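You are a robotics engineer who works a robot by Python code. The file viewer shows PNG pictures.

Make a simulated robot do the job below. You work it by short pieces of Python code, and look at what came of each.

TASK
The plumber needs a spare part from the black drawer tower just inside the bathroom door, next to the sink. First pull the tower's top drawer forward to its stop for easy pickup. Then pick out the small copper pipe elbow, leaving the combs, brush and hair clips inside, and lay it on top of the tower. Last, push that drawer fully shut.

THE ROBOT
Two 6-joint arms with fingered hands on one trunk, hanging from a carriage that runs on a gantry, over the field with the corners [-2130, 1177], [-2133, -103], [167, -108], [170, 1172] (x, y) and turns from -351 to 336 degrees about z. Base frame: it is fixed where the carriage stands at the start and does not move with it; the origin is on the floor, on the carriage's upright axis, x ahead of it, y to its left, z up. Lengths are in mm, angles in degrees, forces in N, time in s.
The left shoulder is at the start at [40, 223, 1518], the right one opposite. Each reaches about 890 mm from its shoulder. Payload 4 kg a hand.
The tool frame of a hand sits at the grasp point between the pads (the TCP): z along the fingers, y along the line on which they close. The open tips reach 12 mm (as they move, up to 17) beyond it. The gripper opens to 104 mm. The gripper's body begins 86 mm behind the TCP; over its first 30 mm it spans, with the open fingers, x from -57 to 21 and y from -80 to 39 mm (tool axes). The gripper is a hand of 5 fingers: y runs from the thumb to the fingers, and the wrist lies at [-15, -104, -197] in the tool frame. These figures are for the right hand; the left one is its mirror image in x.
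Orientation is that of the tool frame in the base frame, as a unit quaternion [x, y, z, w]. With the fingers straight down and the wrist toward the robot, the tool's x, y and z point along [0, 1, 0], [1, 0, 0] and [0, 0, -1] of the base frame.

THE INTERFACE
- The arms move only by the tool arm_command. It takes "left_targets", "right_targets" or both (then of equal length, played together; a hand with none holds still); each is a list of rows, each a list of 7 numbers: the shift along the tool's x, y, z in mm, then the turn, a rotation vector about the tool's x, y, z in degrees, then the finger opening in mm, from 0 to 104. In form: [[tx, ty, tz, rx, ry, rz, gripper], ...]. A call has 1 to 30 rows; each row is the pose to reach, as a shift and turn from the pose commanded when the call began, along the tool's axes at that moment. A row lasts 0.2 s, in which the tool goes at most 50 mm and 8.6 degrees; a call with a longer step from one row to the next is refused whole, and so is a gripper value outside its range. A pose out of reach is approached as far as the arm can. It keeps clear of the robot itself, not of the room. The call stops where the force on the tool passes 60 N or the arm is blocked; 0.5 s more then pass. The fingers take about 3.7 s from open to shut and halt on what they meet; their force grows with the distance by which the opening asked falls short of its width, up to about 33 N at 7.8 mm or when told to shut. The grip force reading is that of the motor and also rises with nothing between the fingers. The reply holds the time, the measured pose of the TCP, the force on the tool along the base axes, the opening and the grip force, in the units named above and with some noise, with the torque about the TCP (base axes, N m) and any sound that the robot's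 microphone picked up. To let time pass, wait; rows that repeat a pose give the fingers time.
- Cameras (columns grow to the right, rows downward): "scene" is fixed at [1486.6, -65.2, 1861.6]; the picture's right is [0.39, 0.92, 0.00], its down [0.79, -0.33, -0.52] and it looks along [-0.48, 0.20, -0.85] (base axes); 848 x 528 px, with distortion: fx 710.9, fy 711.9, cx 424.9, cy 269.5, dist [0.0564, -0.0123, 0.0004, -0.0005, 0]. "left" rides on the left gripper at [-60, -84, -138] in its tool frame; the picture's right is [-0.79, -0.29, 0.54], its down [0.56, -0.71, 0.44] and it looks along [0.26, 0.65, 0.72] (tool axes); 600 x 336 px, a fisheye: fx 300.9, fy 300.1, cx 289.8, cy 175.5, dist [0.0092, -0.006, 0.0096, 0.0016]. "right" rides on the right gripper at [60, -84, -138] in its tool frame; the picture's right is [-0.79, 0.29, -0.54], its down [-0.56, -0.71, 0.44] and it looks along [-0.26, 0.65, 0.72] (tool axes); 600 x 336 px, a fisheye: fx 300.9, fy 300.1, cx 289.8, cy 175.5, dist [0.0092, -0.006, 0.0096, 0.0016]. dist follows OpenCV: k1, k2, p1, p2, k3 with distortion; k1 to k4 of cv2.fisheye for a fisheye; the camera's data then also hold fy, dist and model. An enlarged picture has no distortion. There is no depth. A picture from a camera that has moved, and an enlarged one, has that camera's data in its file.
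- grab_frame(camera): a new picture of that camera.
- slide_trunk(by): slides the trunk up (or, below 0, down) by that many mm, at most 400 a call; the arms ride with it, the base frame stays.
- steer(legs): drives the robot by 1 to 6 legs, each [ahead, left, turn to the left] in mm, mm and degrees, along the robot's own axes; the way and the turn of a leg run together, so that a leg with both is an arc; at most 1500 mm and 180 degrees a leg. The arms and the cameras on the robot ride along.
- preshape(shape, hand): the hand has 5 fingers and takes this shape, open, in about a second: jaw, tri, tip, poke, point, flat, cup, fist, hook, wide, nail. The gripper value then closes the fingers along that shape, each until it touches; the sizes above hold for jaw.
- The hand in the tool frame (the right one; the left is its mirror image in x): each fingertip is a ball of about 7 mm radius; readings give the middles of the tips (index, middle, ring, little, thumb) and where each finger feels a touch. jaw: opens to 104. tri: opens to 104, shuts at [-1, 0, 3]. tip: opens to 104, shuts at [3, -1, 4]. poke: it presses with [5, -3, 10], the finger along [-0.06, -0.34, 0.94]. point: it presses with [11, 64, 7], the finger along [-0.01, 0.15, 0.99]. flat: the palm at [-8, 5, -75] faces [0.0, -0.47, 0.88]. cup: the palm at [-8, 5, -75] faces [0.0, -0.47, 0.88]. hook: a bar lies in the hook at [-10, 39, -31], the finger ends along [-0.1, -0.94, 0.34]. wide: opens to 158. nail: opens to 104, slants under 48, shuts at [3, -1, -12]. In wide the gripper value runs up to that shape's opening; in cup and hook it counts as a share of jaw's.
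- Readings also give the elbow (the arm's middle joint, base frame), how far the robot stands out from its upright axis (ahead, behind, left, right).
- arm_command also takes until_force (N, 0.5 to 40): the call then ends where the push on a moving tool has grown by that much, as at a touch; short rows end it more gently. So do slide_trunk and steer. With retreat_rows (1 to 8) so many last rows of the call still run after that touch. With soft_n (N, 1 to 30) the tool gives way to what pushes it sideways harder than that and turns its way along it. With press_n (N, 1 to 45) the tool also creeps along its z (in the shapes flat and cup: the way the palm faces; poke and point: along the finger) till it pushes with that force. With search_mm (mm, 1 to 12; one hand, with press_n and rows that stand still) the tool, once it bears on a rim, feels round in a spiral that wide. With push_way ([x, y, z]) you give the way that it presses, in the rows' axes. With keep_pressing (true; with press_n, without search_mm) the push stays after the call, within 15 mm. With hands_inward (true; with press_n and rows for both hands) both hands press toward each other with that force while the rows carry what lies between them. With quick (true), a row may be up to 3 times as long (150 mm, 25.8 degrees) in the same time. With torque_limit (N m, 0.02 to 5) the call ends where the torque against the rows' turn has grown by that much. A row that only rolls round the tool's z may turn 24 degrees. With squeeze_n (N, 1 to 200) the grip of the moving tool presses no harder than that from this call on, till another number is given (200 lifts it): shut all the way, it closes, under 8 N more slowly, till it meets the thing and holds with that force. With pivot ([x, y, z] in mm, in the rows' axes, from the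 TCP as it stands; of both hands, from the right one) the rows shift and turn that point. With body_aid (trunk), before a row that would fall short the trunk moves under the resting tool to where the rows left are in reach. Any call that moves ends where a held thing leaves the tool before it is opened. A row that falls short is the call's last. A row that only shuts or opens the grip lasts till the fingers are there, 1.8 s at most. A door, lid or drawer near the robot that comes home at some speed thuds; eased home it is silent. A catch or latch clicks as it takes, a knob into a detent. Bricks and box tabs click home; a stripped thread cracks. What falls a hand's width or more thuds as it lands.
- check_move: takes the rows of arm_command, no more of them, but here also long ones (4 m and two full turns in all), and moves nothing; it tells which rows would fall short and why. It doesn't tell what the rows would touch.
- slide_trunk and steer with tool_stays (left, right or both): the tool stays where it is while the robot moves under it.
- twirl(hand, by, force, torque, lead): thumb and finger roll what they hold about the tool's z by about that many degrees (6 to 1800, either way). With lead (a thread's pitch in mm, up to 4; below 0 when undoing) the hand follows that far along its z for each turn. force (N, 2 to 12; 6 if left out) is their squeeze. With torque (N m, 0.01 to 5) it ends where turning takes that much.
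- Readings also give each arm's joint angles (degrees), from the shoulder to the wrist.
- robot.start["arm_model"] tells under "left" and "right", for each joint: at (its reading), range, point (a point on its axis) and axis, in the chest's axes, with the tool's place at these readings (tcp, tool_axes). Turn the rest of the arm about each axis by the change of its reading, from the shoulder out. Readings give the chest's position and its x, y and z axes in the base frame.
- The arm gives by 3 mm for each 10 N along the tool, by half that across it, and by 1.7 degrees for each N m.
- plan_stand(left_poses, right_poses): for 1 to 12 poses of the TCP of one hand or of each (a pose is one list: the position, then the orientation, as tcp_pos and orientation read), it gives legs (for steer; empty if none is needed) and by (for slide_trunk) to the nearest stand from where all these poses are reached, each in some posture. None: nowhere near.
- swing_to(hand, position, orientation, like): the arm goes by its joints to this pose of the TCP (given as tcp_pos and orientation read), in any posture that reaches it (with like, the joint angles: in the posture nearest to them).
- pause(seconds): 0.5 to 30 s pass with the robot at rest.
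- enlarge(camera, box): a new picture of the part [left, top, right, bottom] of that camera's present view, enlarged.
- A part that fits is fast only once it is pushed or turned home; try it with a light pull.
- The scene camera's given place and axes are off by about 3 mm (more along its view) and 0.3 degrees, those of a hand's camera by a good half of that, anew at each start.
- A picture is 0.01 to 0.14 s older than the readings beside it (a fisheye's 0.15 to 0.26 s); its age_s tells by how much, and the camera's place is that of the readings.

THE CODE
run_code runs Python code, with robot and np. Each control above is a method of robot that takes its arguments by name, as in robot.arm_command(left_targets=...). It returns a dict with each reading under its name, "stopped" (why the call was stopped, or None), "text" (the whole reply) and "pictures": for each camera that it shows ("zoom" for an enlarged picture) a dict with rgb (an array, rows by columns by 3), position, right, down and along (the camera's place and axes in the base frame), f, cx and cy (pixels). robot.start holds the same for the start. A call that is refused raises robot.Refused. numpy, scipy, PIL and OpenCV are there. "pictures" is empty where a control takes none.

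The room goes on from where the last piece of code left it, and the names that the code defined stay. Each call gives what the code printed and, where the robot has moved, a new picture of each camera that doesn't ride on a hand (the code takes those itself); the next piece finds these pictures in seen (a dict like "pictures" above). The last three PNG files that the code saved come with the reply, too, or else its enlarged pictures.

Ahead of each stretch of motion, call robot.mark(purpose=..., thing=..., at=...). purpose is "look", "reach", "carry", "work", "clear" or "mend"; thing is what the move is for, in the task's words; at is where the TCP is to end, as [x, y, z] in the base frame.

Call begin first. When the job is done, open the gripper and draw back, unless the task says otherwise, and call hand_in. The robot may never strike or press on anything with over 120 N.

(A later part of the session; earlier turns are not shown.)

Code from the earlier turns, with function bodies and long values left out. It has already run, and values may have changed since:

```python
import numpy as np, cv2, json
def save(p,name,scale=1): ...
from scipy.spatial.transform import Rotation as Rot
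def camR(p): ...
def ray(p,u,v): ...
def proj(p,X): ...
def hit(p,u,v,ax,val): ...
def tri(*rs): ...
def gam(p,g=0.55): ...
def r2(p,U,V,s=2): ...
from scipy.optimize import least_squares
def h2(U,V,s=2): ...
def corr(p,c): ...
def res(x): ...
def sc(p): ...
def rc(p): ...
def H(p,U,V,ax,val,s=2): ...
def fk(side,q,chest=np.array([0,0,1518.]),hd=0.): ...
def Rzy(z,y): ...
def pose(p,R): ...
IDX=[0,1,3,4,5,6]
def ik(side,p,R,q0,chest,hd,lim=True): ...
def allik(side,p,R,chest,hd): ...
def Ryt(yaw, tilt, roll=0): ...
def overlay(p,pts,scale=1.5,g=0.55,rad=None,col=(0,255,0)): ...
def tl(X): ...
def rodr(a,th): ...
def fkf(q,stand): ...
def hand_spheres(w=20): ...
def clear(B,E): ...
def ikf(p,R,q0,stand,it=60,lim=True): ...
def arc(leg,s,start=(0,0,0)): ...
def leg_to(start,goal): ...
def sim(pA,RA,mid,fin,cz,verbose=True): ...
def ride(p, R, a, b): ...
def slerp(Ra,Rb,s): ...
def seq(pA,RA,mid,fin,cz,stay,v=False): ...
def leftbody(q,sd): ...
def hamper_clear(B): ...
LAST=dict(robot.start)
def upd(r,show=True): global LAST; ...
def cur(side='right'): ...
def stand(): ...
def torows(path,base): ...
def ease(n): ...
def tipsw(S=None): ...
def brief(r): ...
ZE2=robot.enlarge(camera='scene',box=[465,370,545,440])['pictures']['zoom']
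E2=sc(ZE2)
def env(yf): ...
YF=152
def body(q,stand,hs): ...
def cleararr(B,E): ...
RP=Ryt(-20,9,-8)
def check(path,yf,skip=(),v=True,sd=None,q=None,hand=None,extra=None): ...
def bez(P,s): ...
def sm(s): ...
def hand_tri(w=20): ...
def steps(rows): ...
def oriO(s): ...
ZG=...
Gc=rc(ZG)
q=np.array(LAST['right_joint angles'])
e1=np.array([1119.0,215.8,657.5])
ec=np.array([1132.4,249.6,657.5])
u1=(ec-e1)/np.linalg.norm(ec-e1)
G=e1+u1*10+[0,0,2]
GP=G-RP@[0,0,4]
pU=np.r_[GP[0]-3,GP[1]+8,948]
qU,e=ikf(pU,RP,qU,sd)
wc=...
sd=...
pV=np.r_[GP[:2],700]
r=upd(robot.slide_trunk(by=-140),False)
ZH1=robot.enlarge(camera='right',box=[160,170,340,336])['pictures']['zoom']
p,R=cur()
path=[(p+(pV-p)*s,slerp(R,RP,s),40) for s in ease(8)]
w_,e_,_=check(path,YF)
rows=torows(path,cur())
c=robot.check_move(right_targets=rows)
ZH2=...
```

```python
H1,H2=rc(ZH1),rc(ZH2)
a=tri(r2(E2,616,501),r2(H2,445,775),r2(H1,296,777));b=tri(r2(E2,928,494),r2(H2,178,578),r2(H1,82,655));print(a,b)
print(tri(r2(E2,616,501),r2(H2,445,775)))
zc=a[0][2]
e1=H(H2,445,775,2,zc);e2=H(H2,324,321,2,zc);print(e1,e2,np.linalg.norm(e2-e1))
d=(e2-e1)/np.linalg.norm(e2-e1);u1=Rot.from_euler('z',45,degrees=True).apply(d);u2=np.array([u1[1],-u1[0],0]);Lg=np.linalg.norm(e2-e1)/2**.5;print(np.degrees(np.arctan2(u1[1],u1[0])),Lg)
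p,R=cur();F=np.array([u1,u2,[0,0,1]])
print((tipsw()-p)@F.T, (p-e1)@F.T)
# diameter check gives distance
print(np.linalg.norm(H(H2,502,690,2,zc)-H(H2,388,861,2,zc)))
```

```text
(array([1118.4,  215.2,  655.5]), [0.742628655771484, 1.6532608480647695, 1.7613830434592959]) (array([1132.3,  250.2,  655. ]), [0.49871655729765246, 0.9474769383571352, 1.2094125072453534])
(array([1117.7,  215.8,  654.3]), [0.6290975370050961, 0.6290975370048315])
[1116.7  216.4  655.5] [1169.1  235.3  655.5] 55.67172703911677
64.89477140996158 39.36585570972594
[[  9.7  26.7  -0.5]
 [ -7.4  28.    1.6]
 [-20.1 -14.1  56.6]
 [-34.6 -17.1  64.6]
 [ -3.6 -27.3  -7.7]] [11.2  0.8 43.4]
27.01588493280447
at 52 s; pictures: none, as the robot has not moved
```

```python
def outline(p,excl=None):
    im=cv2.GaussianBlur(gam(p,.55)['rgb'].astype(float),(0,0),1);m_=((im[...,0]-im[...,2])>22).astype(np.uint8)
    cs,_=cv2.findContours(m_,cv2.RETR_EXTERNAL,cv2.CHAIN_APPROX_NONE);c=max(cs,key=cv2.contourArea)[:,0][::6].astype(float)
    if excl: c=c[[not excl(*x) for x in c]]
    return c
def sdf(P,x):
    cx,cy,cz,ang,L,r,Rb=x;u=np.array([np.cos(np.radians(ang)),np.sin(np.radians(ang)),0]);v=np.array([u[1],-u[0],0])
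    D=P-[cx,cy,cz];a=-(D@u);b=D@v;z=D[...,2]
    A=np.maximum(a,b);B_=np.minimum(a,b)
    rad=np.where(A>Rb,np.hypot(B_,z),np.hypot(np.hypot(A-Rb,B_-Rb)-Rb,z))-r;ax=A-L
    return np.minimum(np.maximum(rad,ax),0)+np.hypot(np.maximum(rad,0),np.maximum(ax,0))
views=[(H2,outline(ZH2,lambda u,v:u>215 and v>385),1),(H1,outline(ZH1),.4),(E2,outline(ZE2,lambda u,v:v>326-(u-422)*.41-6),.6),(Gc,outline({**ZG,'rgb':ZG['rgb']*((np.arange(600)[:,None,None]>300)&(np.arange(600)[:,None,None]<450))}),.3)]
PP=[];WW=[]
for p_,c,w in views:
    print(len(c))
    for u,v in c:
        o,d=ray(p_,u,v);t0=(np.array([1135,235,656])-o)@d;PP.append(o+d*(t0+np.linspace(-45,45,181))[:,None]);WW.append(w)
PP=np.array(PP);WW=np.array(WW)
s_=least_squares(lambda x:sdf(PP,x).min(1)*WW,[1132,250,656,68,37,11,12],loss='soft_l1',f_scale=.5);print(s_.x,np.abs(s_.fun/WW).mean())
XE=s_.x;ec=XE[:3].copy();u1=np.array([np.cos(np.radians(XE[3])),np.sin(np.radians(XE[3])),0]);u2=np.array([u1[1],-u1[0],0]);e1=ec-u1*XE[4];F=np.array([u1,u2,[0,0,1]])
print(e1,(tipsw()-p)@F.T,(p-e1)@F.T)
```

```text
111
90
75
34
[1132.4  250.4  654.5   66.2   38.4   10.3   13. ] 0.9741412448209883
[1116.9  215.3  654.5] [[  9.1  26.9  -0.5]
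 [ -8.   27.8   1.6]
 [-19.8 -14.6  56.6]
 [-34.2 -17.9  64.6]
 [ -2.9 -27.4  -7.7]] [12.1  0.5 44.4]
at 52 s; pictures: none, as the robot has not moved
```

```python
RG_=Ryt(-22,5.5,-8);pG=e1+u1*10.5+u2*0.3;pG[2]=659.5
p,R=cur()
path=[(np.r_[(p+(pG-p)*min(1,s*1.6))[:2],p[2]+(pG[2]-p[2])*s],slerp(R,RG_,min(1,s*1.6)),36) for s in np.arange(1,9)/8]
w_,e_,_=check(path,YF,skip=('floor',));rows=torows(path,cur());c=robot.check_move(right_targets=rows);print(c['text'])
if w_>6 and c['text'].startswith('every'):
    robot.mark(purpose='reach',thing='copper pipe elbow',at=pG.tolist())
    brief(robot.arm_command(right_targets=rows,until_force=4))
    print((tipsw()-e1)@F.T)
    ZI=robot.enlarge(camera='right',box=[190,140,370,320])['pictures']['zoom'];save(gam(ZI),'z1.png',2)
```

```text
[1122.  226.  694.] [-54. 123.  56.  90. -50.  84.] 0.0 [('front', (11.4, 30)), ('top', (19.4, 66))]
[1122.  226.  689.] [-56. 124.  55.  92. -49.  83.] 0.0 [('front', (10.9, 30)), ('top', (21.4, 66))]
[1122.  225.  684.] [-57. 124.  54.  95. -49.  82.] 0.0 [('front', (10.5, 30)), ('fside', (23.1, 12))]
[1122.  225.  679.] [-59. 125.  52.  98. -48.  80.] 0.0 [('front', (10.1, 30)), ('fside', (23.0, 12))]
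[1121.  225.  674.] [-61. 125.  50. 101. -48.  79.] 0.0 [('front', (9.6, 30)), ('fside', (22.8, 12))]
[1121.  225.  669.] [-62. 126.  50. 101. -48.  79.] 0.0 [('front', (9.6, 30)), ('fside', (22.9, 12))]
[1121.  225.  664.] [-62. 126.  50. 102. -47.  80.] 0.0 [('front', (9.6, 30)), ('fside', (22.9, 12))]
[1121.  225.  660.] [-63. 126.  50. 102. -47.  80.] 0.0 [('front', (9.6, 30)), ('fside', (22.9, 12))]
every row is in reach
right fingertips at the last pose, as now bent (base frame): [[1150.0, 219.0, 657.0], [1143.0, 203.0, 660.0], [1103.0, 211.0, 717.0], [1094.0, 199.0, 726.0], [1096.0, 233.0, 654.0]]
stopped: stopped in row 8 (right hand): the force on the tool changed by as much as was asked; the commanded pose now lies on the row's line, as far along as the tool got
t: 54.6
right_tcp_pos: [1122.7, 223.4, 662.9]
right_orientation: [0.829, 0.552, -0.03, 0.081]
right_force: [0.4, -0.3, 1.0]
right_moment: [0.0, 0.02, 0.02]
right_width: 35.4
right_finger_force: 0.1
right_shape: tri
right_fingertips: [[7.7, 24.7, 3.9], [-9.6, 25.6, 2.7], [-26.6, -7.0, -55.2], [-42.1, -10.2, -60.4], [-0.1, -25.8, 2.4]]
right_touch: [-, -, -, -, [3.4, -29.9, 12.1]]
right_joint angles: [-62.7, 125.6, 0.0, 50.2, 101.2, -47.0, 80.4]
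right_elbow: [718.7, 188.2, 937.8]
right joints allow a turn about the tool's z of: [0.0, -40.0]
robot x, y, heading: [165.3, 201.9, 64.1]
chest position: [163.7, 200.4, 875.4]
stopped in row 8 (right hand): the force on the tool changed by as much as was asked; the commanded pose now lies on the row's line, as far along as the tool got
[[ 17.5  26.9   6. ]
 [  0.5  27.9   9.7]
 [ -9.2 -10.3  65.8]
 [-23.9 -13.8  72.8]
 [  8.6 -23.3   3.5]]
at 55 s; pictures: scene, z1.png
```

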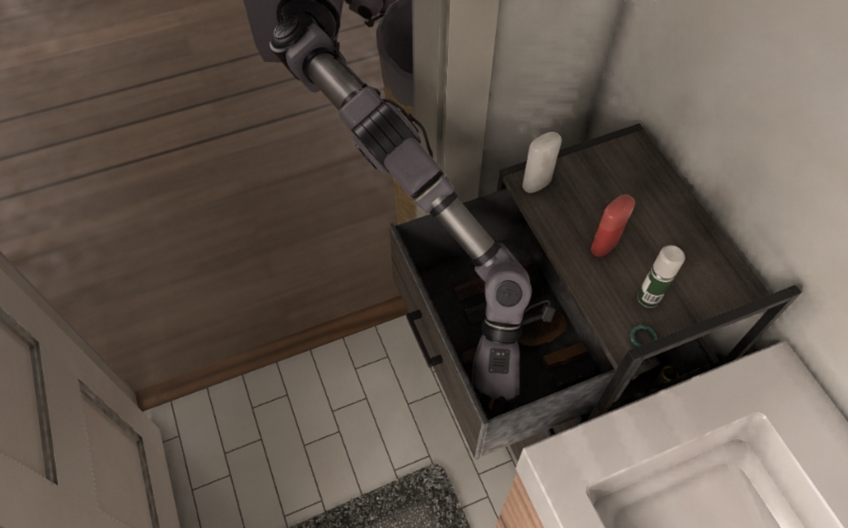

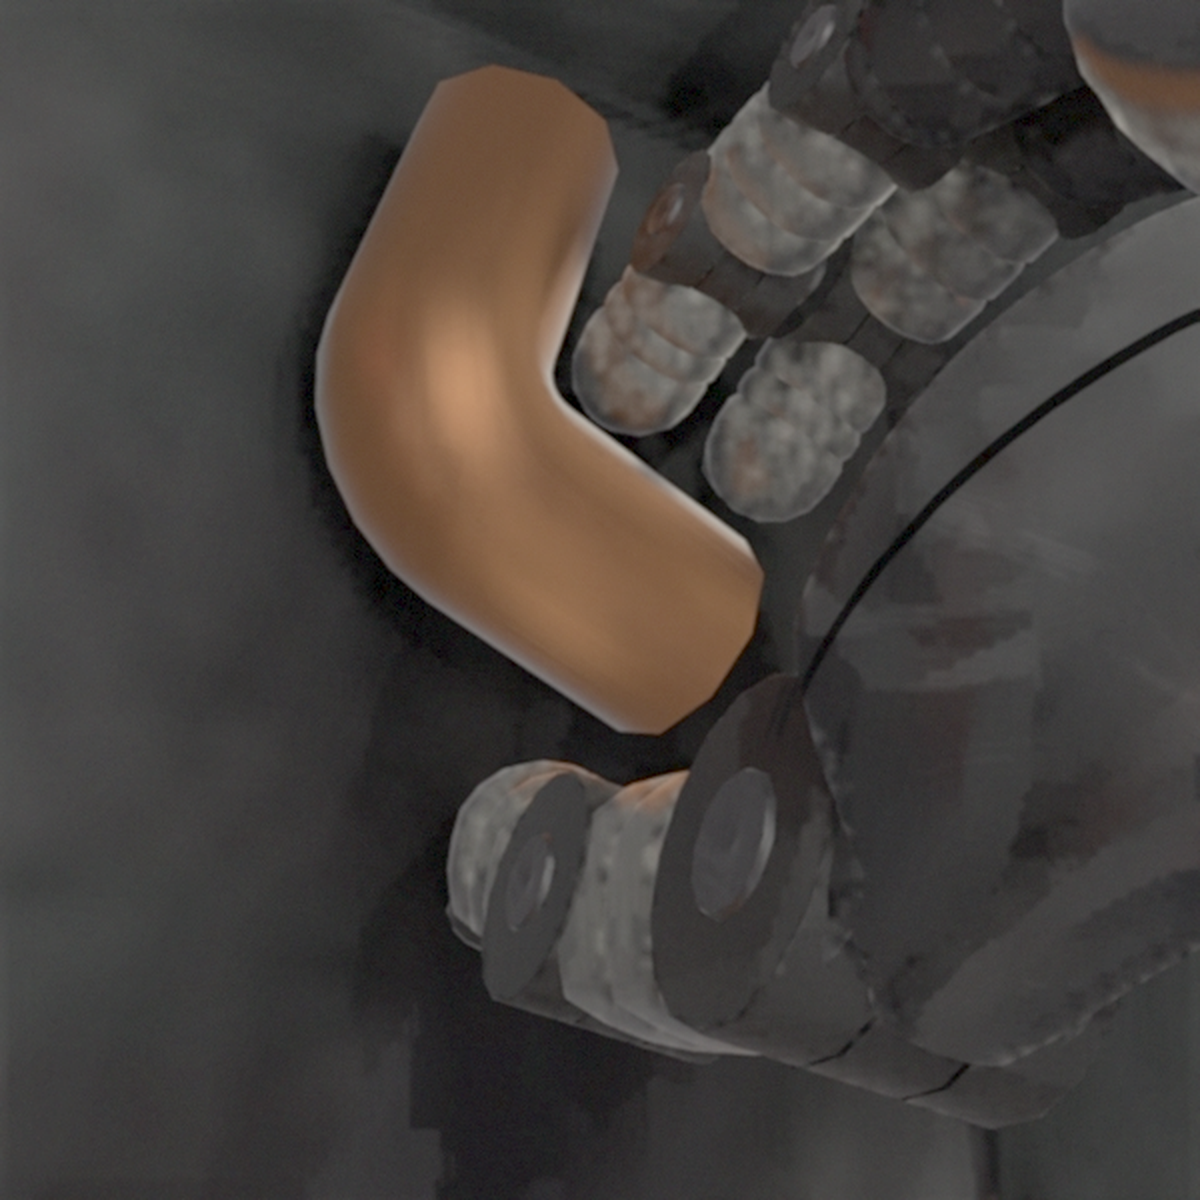

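```python
p,R=cur();print('floor',p+R@np.array([3.4,-29.9,12.1]))
I_=rc(ZI);c=outline(ZI)
def raysP(p_,c,ctr):
    o_=[]
    for u,v in c:
        o,d=ray(p_,u,v);t0=(np.array(ctr)-o)@d;o_.append(o+d*(t0+np.linspace(-45,45,181))[:,None])
    return np.array(o_)
P2=raysP(I_,c,[1135,235,658])
for zc in (655,657,659.5):
    s_=least_squares(lambda x:sdf(P2,np.r_[x[:2],zc,x[2:]]).min(1),[1132,250,68,37,11,12],loss='soft_l1',f_scale=.5);x=s_.x
    u=np.array([np.cos(np.radians(x[2])),np.sin(np.radians(x[2])),0]);Fm=np.array([u,[u[1],-u[0],0],[0,0,1]])
    print(zc,x,np.abs(s_.fun).mean().round(2),((tipsw()-(np.r_[x[:2],zc]-u*x[3]))@Fm.T)[[0,1,4]].round(1).tolist())
```

```text
floor [1097.   235.7  647.5]
655 [1138.6  248.4   66.9   40.    10.7   13.3] 0.39 [[18.1, 20.1, 5.5], [1.2, 20.9, 9.2], [9.9, -30.3, 2.9]]
657 [1137.3  249.7   67.2   39.4   10.5   13.1] 0.38 [[16.8, 21.8, 3.5], [-0.2, 22.4, 7.2], [8.8, -28.7, 0.9]]
659.5 [1135.7  251.3   67.4   38.8   10.3   12.5] 0.37 [[15.2, 23.7, 1.0], [-1.8, 24.3, 4.7], [7.4, -26.8, -1.6]]
at 55 s; pictures: none, as the robot has not moved
```

```python
p,R=cur();pg=p+u1*3.5+u2*2+[0,0,0.8]
path=[(p+(pg-p)*0.6,R,33),(pg,R,29),(pg,R,0)]
robot.mark(purpose='reach',thing='copper pipe elbow',at=pg.tolist())
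brief(robot.arm_command(right_targets=torows(path,cur()),squeeze_n=15))
ZJ=robot.enlarge(camera='right',box=[190,140,370,320])['pictures']['zoom'];save(gam(ZJ),'z1.png',2);SG=dict(LAST)
```

```text
stopped: None
t: 56.4
right_tcp_pos: [1124.8, 225.8, 661.2]
right_orientation: [0.83, 0.552, -0.029, 0.08]
right_force: [0.7, 0.3, 0.1]
right_moment: [0.01, 0.04, 0.01]
right_width: 22.8
right_finger_force: 14.9
right_shape: tri
right_fingertips: [[6.9, 18.5, 3.9], [-10.3, 17.9, 2.8], [-27.4, -7.5, -62.2], [-41.3, -8.1, -68.6], [0.7, -13.0, 2.4]]
right_touch: [[6.9, 13.8, 3.5], [-9.8, 12.5, 4.4], -, -, [0.3, -8.6, 2.8]]
right_joint angles: [-65.6, 126.8, 0.0, 47.0, 105.2, -46.5, 78.0]
right_elbow: [717.0, 197.1, 931.4]
right joints allow a turn about the tool's z of: [0.0, -30.0]
robot x, y, heading: [165.3, 201.9, 64.1]
chest position: [163.3, 200.3, 875.4]
at 56 s; pictures: scene, z1.png
```

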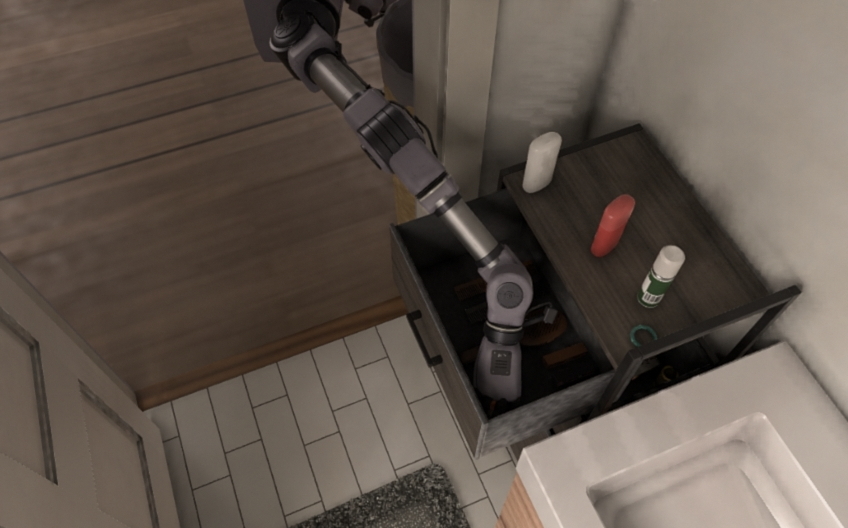

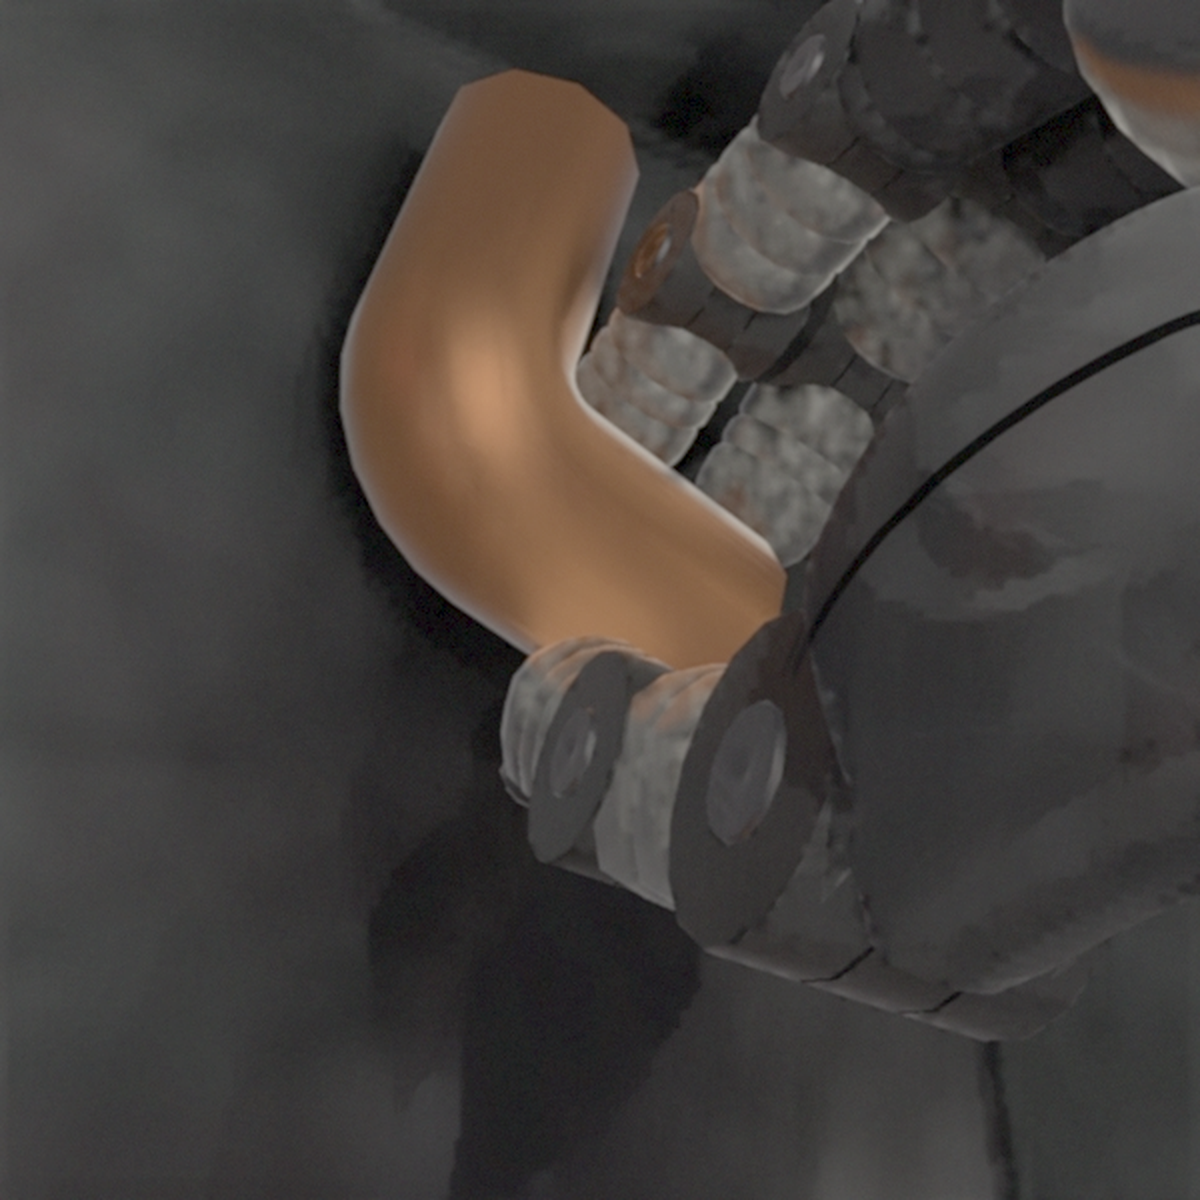

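```python
p,R=cur();ecw=np.array([1136.3,250.5,658.5]);ua=np.array([np.cos(np.radians(67.3)),np.sin(np.radians(67.3)),0]);ub=np.array([ua[1],-ua[0],0])
OBJ=np.array([np.r_[R.T@(X-p),11] for X in (ecw-ua*32,ecw-ua*16,ecw-ua*3+ub*3,ecw+ub*16,ecw+ub*32)]);sd=stand()
Ep={k:b for k,b in env(YF).items() if k!='top'};out=[]
hsP=np.vstack([hand_tri(38),OBJ])
for yaw in (30,40,50,60,70,80):
  Rp=Ryt(yaw,5.5,-8)
  for x in list(range(910,965,10))+list(range(1050,1110,10)):
    for y in (410,420,430):
        q,e=ikf([x,y,862],Rp,[-15,125,0,85,100,-45,10],sd,100)
        if e>.5 or q[1]<104 or q[5]>-22 or q[4]>155 or q[1]>142: continue
        c=clear(body(q,sd,hsP)[2],Ep);ks=sorted(c,key=lambda k:c[k][0])[:2];O=OBJ[:,:3]@Rp.T+[x,y,862]
        out.append((c[ks[0]][0],x,y,yaw,q[IDX].round().tolist(),[(k,c[k]) for k in ks],round(O[:,1].min()-11-376)))
out.sort(reverse=True)
for y in (410,420,430):
    for o in [o for o in out if o[2]==y][:5]: print(o[1:])
print('push from this stand')
hs0=hand_tri(10);o2=[]
for yaw in (20,40,60,80):
 for tilt in (15,30,45):
  for roll in (-20,0,20):
   Rq=Ryt(yaw,tilt,roll);S=hs0[:,:3]@Rq.T;lead=(S[:,1]+hs0[:,3]);tipl=lead[[8,17]].max()
   for x in (1000,1060,1110):
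    for z in (800,):
     q=np.array([-25,110,0,65,90,-45,20.]);Q=[];ok=True
     for yf in (360,290,220,152,125):
        q,e=ikf([x,yf-tipl,z],Rq,q,sd,80)
        if e>.5: ok=False;break
        Q.append(q[IDX])
        if yf==360: c=clear(body(q,sd,hs0)[2],env(360))
     if ok and c['front'][0]>-2 and c['top'][0]>8: print(yaw,tilt,roll,x,Q[0].round(),Q[-1].round(),c['front'],c['top'])
```

```text
(930, 410, 70, [-6.0, 123.0, 90.0, 120.0, -41.0, -6.0], [('white', (21.4, 49)), ('red', (21.9, 54))], 22)
(920, 410, 80, [-7.0, 125.0, 86.0, 135.0, -43.0, -26.0], [('white', (19.1, 48)), ('red', (26.5, 30))], 23)
(930, 410, 80, [-10.0, 126.0, 82.0, 140.0, -43.0, -31.0], [('red', (18.9, 54)), ('white', (29.0, 48))], 23)
(940, 410, 70, [-8.0, 125.0, 87.0, 124.0, -40.0, -11.0], [('red', (15.4, 54)), ('white', (30.4, 49))], 22)
(940, 410, 60, [-7.0, 123.0, 92.0, 106.0, -41.0, 12.0], [('red', (13.9, 12)), ('white', (22.3, 66))], 22)
(920, 420, 80, [-10.0, 127.0, 84.0, 140.0, -42.0, -29.0], [('white', (16.4, 49)), ('red', (20.9, 30))], 33)
(930, 420, 70, [-9.0, 126.0, 89.0, 124.0, -39.0, -8.0], [('red', (15.7, 54)), ('white', (17.7, 49))], 32)
(930, 420, 80, [-13.0, 129.0, 80.0, 144.0, -42.0, -33.0], [('red', (12.4, 30)), ('white', (25.8, 49))], 33)
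(940, 420, 60, [-9.0, 126.0, 91.0, 110.0, -39.0, 12.0], [('red', (11.9, 54)), ('white', (14.7, 66))], 32)
(930, 420, 60, [-7.0, 124.0, 94.0, 106.0, -40.0, 15.0], [('white', (10.6, 49)), ('red', (19.1, 54))], 32)
(920, 430, 80, [-13.0, 130.0, 82.0, 144.0, -41.0, -31.0], [('white', (13.7, 49)), ('red', (17.9, 30))], 43)
(930, 430, 70, [-12.0, 129.0, 87.0, 128.0, -37.0, -10.0], [('red', (10.8, 30)), ('white', (16.4, 49))], 42)
(930, 430, 80, [-15.0, 131.0, 78.0, 148.0, -42.0, -35.0], [('red', (8.0, 30)), ('white', (23.6, 49))], 43)
(930, 430, 60, [-10.0, 127.0, 93.0, 109.0, -38.0, 14.0], [('white', (8.0, 58)), ('red', (14.0, 54))], 42)
(920, 430, 70, [-9.0, 127.0, 90.0, 123.0, -37.0, -5.0], [('white', (6.4, 49)), ('red', (19.8, 30))], 42)
push from this stand
at 56 s; pictures: none, as the robot has not moved
```

```python
from scipy.interpolate import PchipInterpolator
def mkpath(W,ts,n,w,ez=True):
    W=np.array(W,float);f=PchipInterpolator(ts,W);T_=(ease(n) if ez else np.arange(1,n+1)/n)*ts[-1]
    return [(f(t)[:3],Ryt(*f(t)[3:6]),w if W.shape[1]==6 else float(f(t)[6])) for t in T_]
def ytr(R):
    s=least_squares(lambda a:Rot.from_matrix(Ryt(*a).T@R).as_rotvec(),[np.degrees(np.arctan2(R[1,1],R[0,1])),10,0]);return s.x
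p,R=cur();a0=ytr(R);print(a0)
W=[np.r_[p,a0],[1123,225,720,-19,8,-7.5],[1115,228,800,-14,10,-7],[1075,262,872,8,9,-8],[1000,318,892,42,7,-8],[940,366,888,68,5.5,-8],[927,402,878,75,5.5,-8],[926,412,869,75,5.5,-8]]
ts=[0,1.3,2.6,4.3,6.2,8,9.2,10]
pathC=mkpath(W,ts,30,0)
w_,e_,qPl=check([(a,b,22) for a,b,_ in pathC],YF,skip=('floor',),extra=OBJ);rows=torows(pathC,cur());print(steps(rows));c=robot.check_move(right_targets=rows);print(c['text'])
```

```text
[-22.3   5.8  -7.9]
[1125.  226.  666.] [-63. 126.  49. 103. -47.  79.] 0.0 [('front', (10.4, 30)), ('fside', (12.3, 72))]
[1125.  225.  674.] [-61. 125.  50. 100. -47.  80.] 0.0 [('front', (10.2, 30)), ('fside', (12.4, 72))]
[1124.  225.  683.] [-59. 125.  52.  97. -48.  80.] 0.0 [('front', (10.1, 30)), ('fside', (12.8, 72))]
[1124.  225.  694.] [-56. 124.  54.  95. -49.  81.] 0.0 [('front', (10.0, 30)), ('fside', (13.3, 72))]
[1124.  225.  708.] [-52. 123.  55.  92. -50.  81.] 0.0 [('front', (9.9, 30)), ('fside', (14.0, 72))]
[1123.  225.  724.] [-48. 122.  57.  89. -52.  80.] 0.0 [('front', (9.9, 30)), ('fside', (15.0, 72))]
[1122.  225.  745.] [-44. 121.  59.  86. -53.  79.] 0.0 [('front', (10.2, 30)), ('fside', (16.5, 72))]
[1119.  226.  768.] [-39. 121.  61.  83. -55.  78.] 0.0 [('front', (10.9, 30)), ('fside', (19.0, 72))]
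[1116.  227.  792.] [-35. 120.  62.  81. -57.  75.] 0.0 [('front', (16.4, 30)), ('fside', (22.6, 72))]
[1112.  230.  813.] [-30. 120.  64.  80. -58.  72.] 0.0 [('fside', (27.9, 72)), ('front', (33.1, 30))]
[1104.  237.  834.] [-25. 119.  67.  79. -59.  68.] 0.0 [('fside', (38.9, 72)), ('front', (52.5, 17))]
[1093.  247.  854.] [-19. 118.  70.  78. -59.  62.] 0.0 [('fside', (58.1, 72)), ('front', (68.6, 17))]
[1080.  258.  868.] [-14. 117.  73.  78. -59.  56.] 0.0 [('top', (77.2, 72)), ('white', (77.3, 92))]
[1067.  269.  876.] [ -9. 116.  77.  78. -59.  50.] 0.0 [('top', (65.3, 72)), ('white', (80.0, 92))]
[1050.  281.  883.] [ -4. 114.  80.  79. -59.  43.] 0.0 [('top', (53.3, 72)), ('white', (81.3, 66))]
[1031.  295.  888.] [  1. 113.  84.  81. -59.  36.] 0.0 [('top', (42.7, 72)), ('white', (77.6, 66))]
[1012.  309.  891.] [  4. 112.  86.  85. -59.  28.] 0.1 [('top', (35.1, 72)), ('red', (75.8, 72))]
[996. 321. 892.] [  6. 112.  88.  89. -58.  21.] 0.1 [('top', (30.2, 72)), ('red', (62.3, 72))]
[979. 332. 892.] [  7. 112.  89.  94. -57.  14.] 0.1 [('top', (28.2, 72)), ('red', (51.2, 72))]
[964. 343. 891.] [  8. 112.  90.  99. -56.   7.] 0.0 [('top', (27.0, 71)), ('red', (48.0, 72))]
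[950. 354. 890.] [  7. 114.  90. 105. -54.   1.] 0.0 [('top', (25.7, 72)), ('red', (46.7, 12))]
[941. 364. 888.] [  5. 116.  90. 111. -52.  -4.] 0.1 [('top', (24.4, 72)), ('red', (40.8, 12))]
[936. 375. 886.] [  2. 119.  89. 117. -50.  -9.] 0.0 [('top', (22.6, 72)), ('red', (36.7, 12))]
[931. 386. 884.] [ -1. 121.  88. 123. -47. -14.] 0.0 [('top', (19.8, 72)), ('red', (35.3, 12))]
[928. 396. 881.] [ -3. 123.  87. 127. -45. -17.] 0.0 [('top', (16.7, 72)), ('white', (29.9, 48))]
[927. 402. 878.] [ -5. 125.  86. 129. -44. -18.] 0.0 [('top', (13.9, 72)), ('white', (26.3, 48))]
[926. 406. 875.] [ -6. 125.  86. 130. -43. -18.] 0.0 [('top', (11.3, 72)), ('white', (24.5, 48))]
[926. 409. 873.] [ -7. 126.  86. 130. -43. -18.] 0.0 [('top', (8.9, 72)), ('white', (23.0, 36))]
[926. 411. 871.] [ -7. 126.  86. 131. -42. -18.] 0.0 [('top', (6.8, 72)), ('white', (21.9, 36))]
[926. 412. 869.] [ -7. 126.  86. 130. -42. -18.] 0.0 [('top', (5.1, 72)), ('white', (21.4, 36))]
(np.float64(24.3), np.float64(8.4), np.float64(8.4))
every row is in reach
right fingertips at the last pose, as now bent (base frame): [[924.0, 432.0, 867.0], [940.0, 427.0, 870.0], [940.0, 395.0, 935.0], [953.0, 389.0, 942.0], [923.0, 400.0, 866.0]]
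at 56 s; pictures: scene
```

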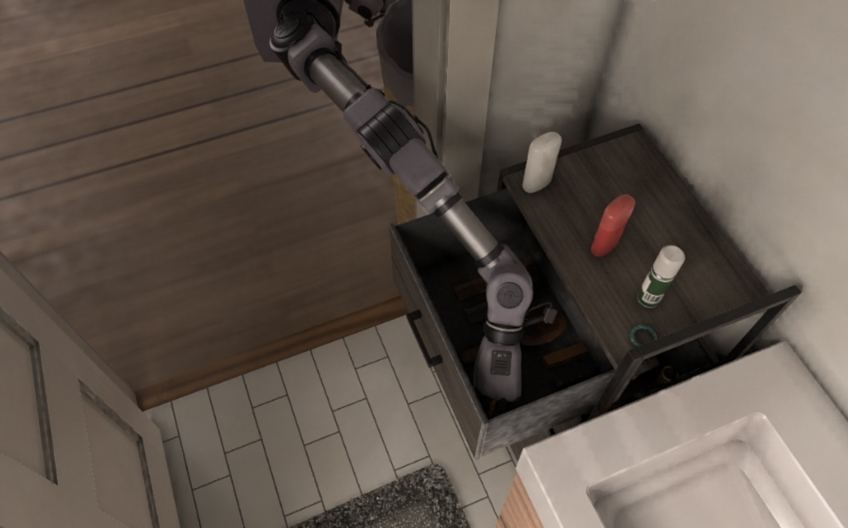

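```python
fC=PchipInterpolator(ts,np.array(W,float))
pth=[(fC(t)[:3],Ryt(*fC(t)[3:6]),0) for t in ease(22)*6.5];rows=torows(pth,cur());print(steps(rows));c=robot.check_move(right_targets=rows);print(c['text'])
if c['text'].startswith('every') and steps(rows)[1]<8.6:
    robot.mark(purpose='carry',thing='copper pipe elbow',at=[926,412,862])
    brief(robot.arm_command(right_targets=rows))
    ZK=robot.enlarge(camera='right',box=[190,140,370,320])['pictures']['zoom'];save(gam(ZK),'z1.png',2)
    ZK2=robot.enlarge(camera='right',box=[0,0,450,336])['pictures']['zoom'];save(gam(ZK2),'z2.png',2)
    ZK3=robot.enlarge(camera='scene',box=[420,90,720,330])['pictures']['zoom'];save(gam(ZK3),'z3.png',2)
```

```text
(np.float64(24.1), np.float64(6.4), np.float64(6.4))
every row is in reach
right fingertips at the last pose, as now bent (base frame): [[997.0, 345.0, 891.0], [1009.0, 333.0, 893.0], [992.0, 304.0, 958.0], [1001.0, 292.0, 965.0], [980.0, 317.0, 889.0]]
stopped: None
t: 61.2
right_tcp_pos: [988.6, 325.6, 893.5]
right_orientation: [0.368, 0.925, 0.028, 0.086]
right_force: [-0.5, -0.2, -0.8]
right_moment: [-0.02, -0.02, 0.04]
right_width: 22.8
right_finger_force: 15.0
right_shape: tri
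right_fingertips: [[6.9, 18.5, 3.9], [-10.3, 17.9, 2.8], [-26.5, -4.5, -65.5], [-43.2, -6.2, -71.5], [0.7, -13.0, 2.4]]
right_touch: [[7.2, 13.8, 2.7], [-9.4, 13.8, 3.4], -, -, [0.0, -8.1, 1.7]]
right_joint angles: [6.2, 112.0, 0.0, 88.1, 91.5, -57.0, 17.9]
right_elbow: [674.9, 13.7, 1006.4]
right joints allow a turn about the tool's z of: [120.0, -40.0]
robot x, y, heading: [165.3, 201.9, 64.1]
chest position: [163.3, 200.3, 875.4]
at 61 s; pictures: scene, z1.png, z2.png, z3.png
```

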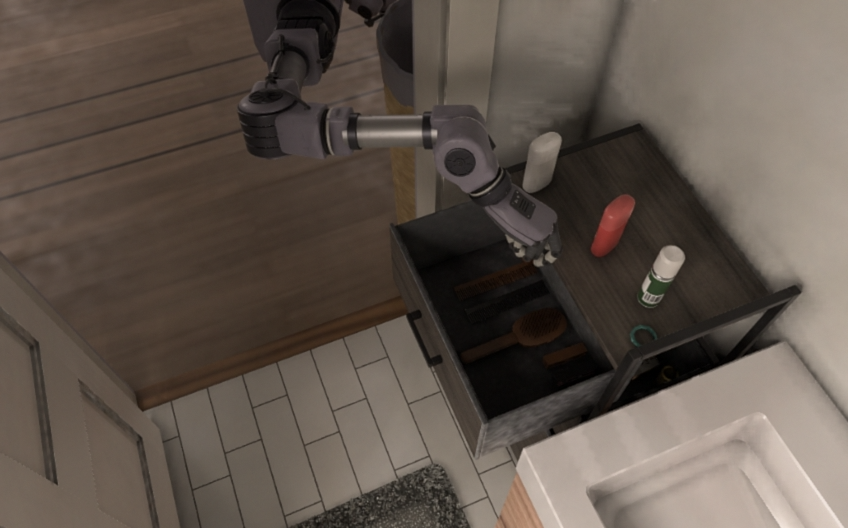

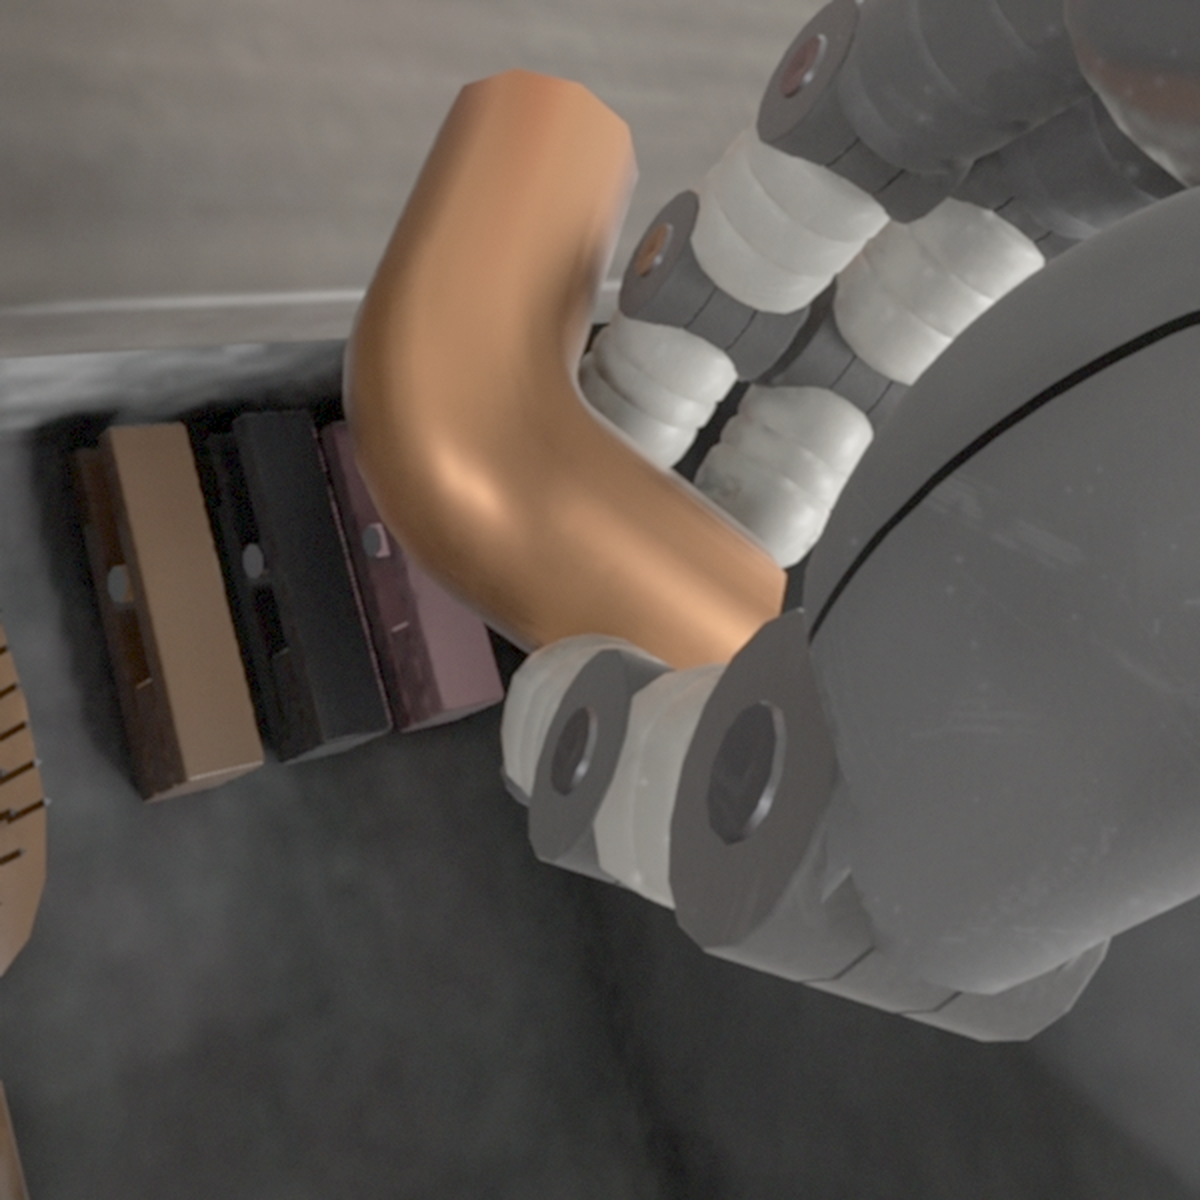

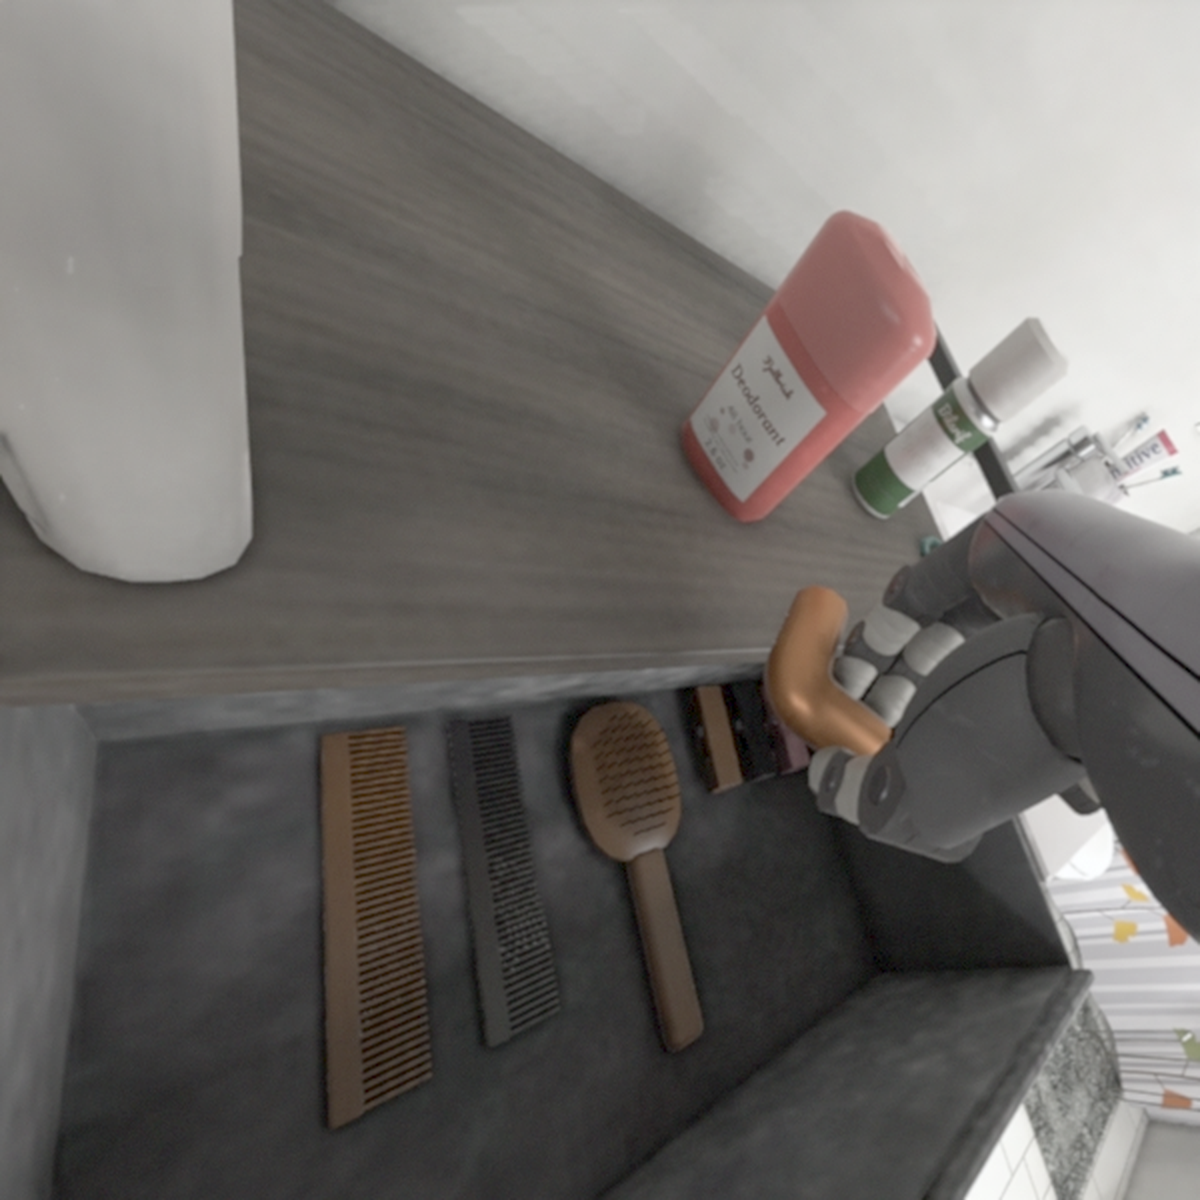

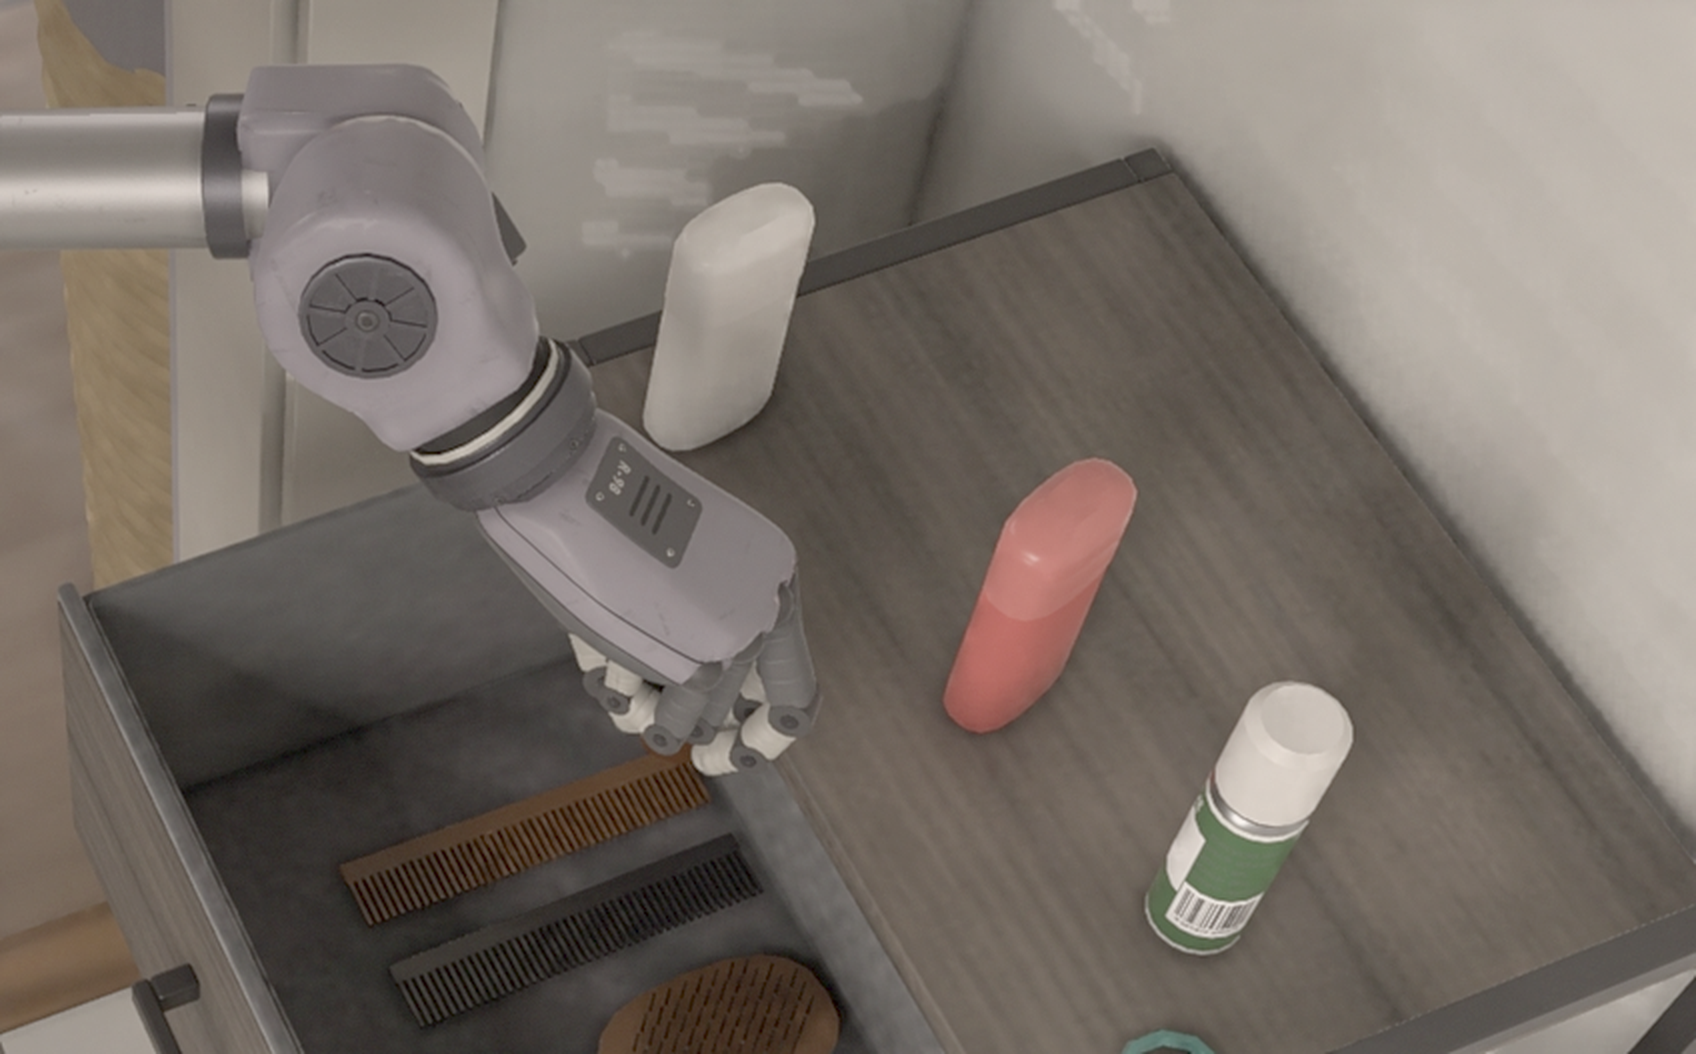

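```python
pth=[(fC(t)[:3]+np.array([1,3,0])*(t-6.5)/3.5,Ryt(*fC(t)[3:6]),0) for t in 6.5+ease(10)*3.5];rows=torows(pth,cur());print(steps(rows));c=robot.check_move(right_targets=rows);print(c['text'])
print(check([(a,b,22) for a,b,_ in pth],YF,skip=('floor','top'),extra=OBJ,v=False))
if c['text'].startswith('every'):
    robot.mark(purpose='carry',thing='copper pipe elbow',at=[927,415,862])
    r=upd(robot.arm_command(right_targets=rows),False);print(r['stopped'],cur()[0],LAST['right_force'])
    if r['stopped'] is None:
        p,R=cur();brief(robot.arm_command(right_targets=torows([(p-[0,0,d],R,0) for d in np.arange(2,15,2)],cur()),until_force=2.5))
    ZM=robot.enlarge(camera='right',box=[150,100,400,336])['pictures']['zoom'];save(gam(ZM),'z1.png',2)
    ZM3=robot.enlarge(camera='scene',box=[420,60,720,300])['pictures']['zoom'];save(gam(ZM3),'z3.png',2)
```

```text
(np.float64(17.4), np.float64(5.8), np.float64(5.8))
every row is in reach
right fingertips at the last pose, as now bent (base frame): [[926.0, 436.0, 866.0], [942.0, 430.0, 868.0], [941.0, 400.0, 935.0], [955.0, 394.0, 943.0], [924.0, 403.0, 865.0]]
(19.7, np.float64(0.09361235376457382), array([ -8.4, 126.6,   0. ,  85.6, 132.2, -41.3, -19.3]))
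None [926.  415.9 868.9] [0.1, 0.3, -1.0]
stopped: stopped in row 3 (right hand): the force on the tool changed by as much as was asked; the commanded pose now lies on the row's line, as far along as the tool got
t: 64.7
right_tcp_pos: [927.7, 416.3, 867.0]
right_orientation: [0.133, 0.988, 0.036, 0.074]
right_force: [-0.4, -0.1, 0.9]
right_moment: [0.02, 0.0, 0.0]
right_width: 21.9
right_finger_force: 14.7
right_shape: tri
right_fingertips: [[7.4, 18.6, 2.2], [-10.3, 17.9, 2.8], [-26.5, -4.5, -65.5], [-43.2, -6.2, -71.5], [-0.6, -14.4, 1.7]]
right_touch: [[6.7, 12.9, 3.2], [-10.3, 13.3, 2.6], -, -, [-1.2, -8.5, 2.1]]
right_joint angles: [-9.1, 127.0, 0.0, 85.1, 133.1, -41.3, -19.8]
right_elbow: [656.7, 74.7, 1075.9]
right joints allow a turn about the tool's z of: [0.0, -20.0]
robot x, y, heading: [165.3, 201.9, 64.1]
chest position: [163.6, 200.4, 875.4]
stopped in row 3 (right hand): the force on the tool changed by as much as was asked; the commanded pose now lies on the row's line, as far along as the tool got
at 65 s; pictures: scene, z1.png, z3.png
```

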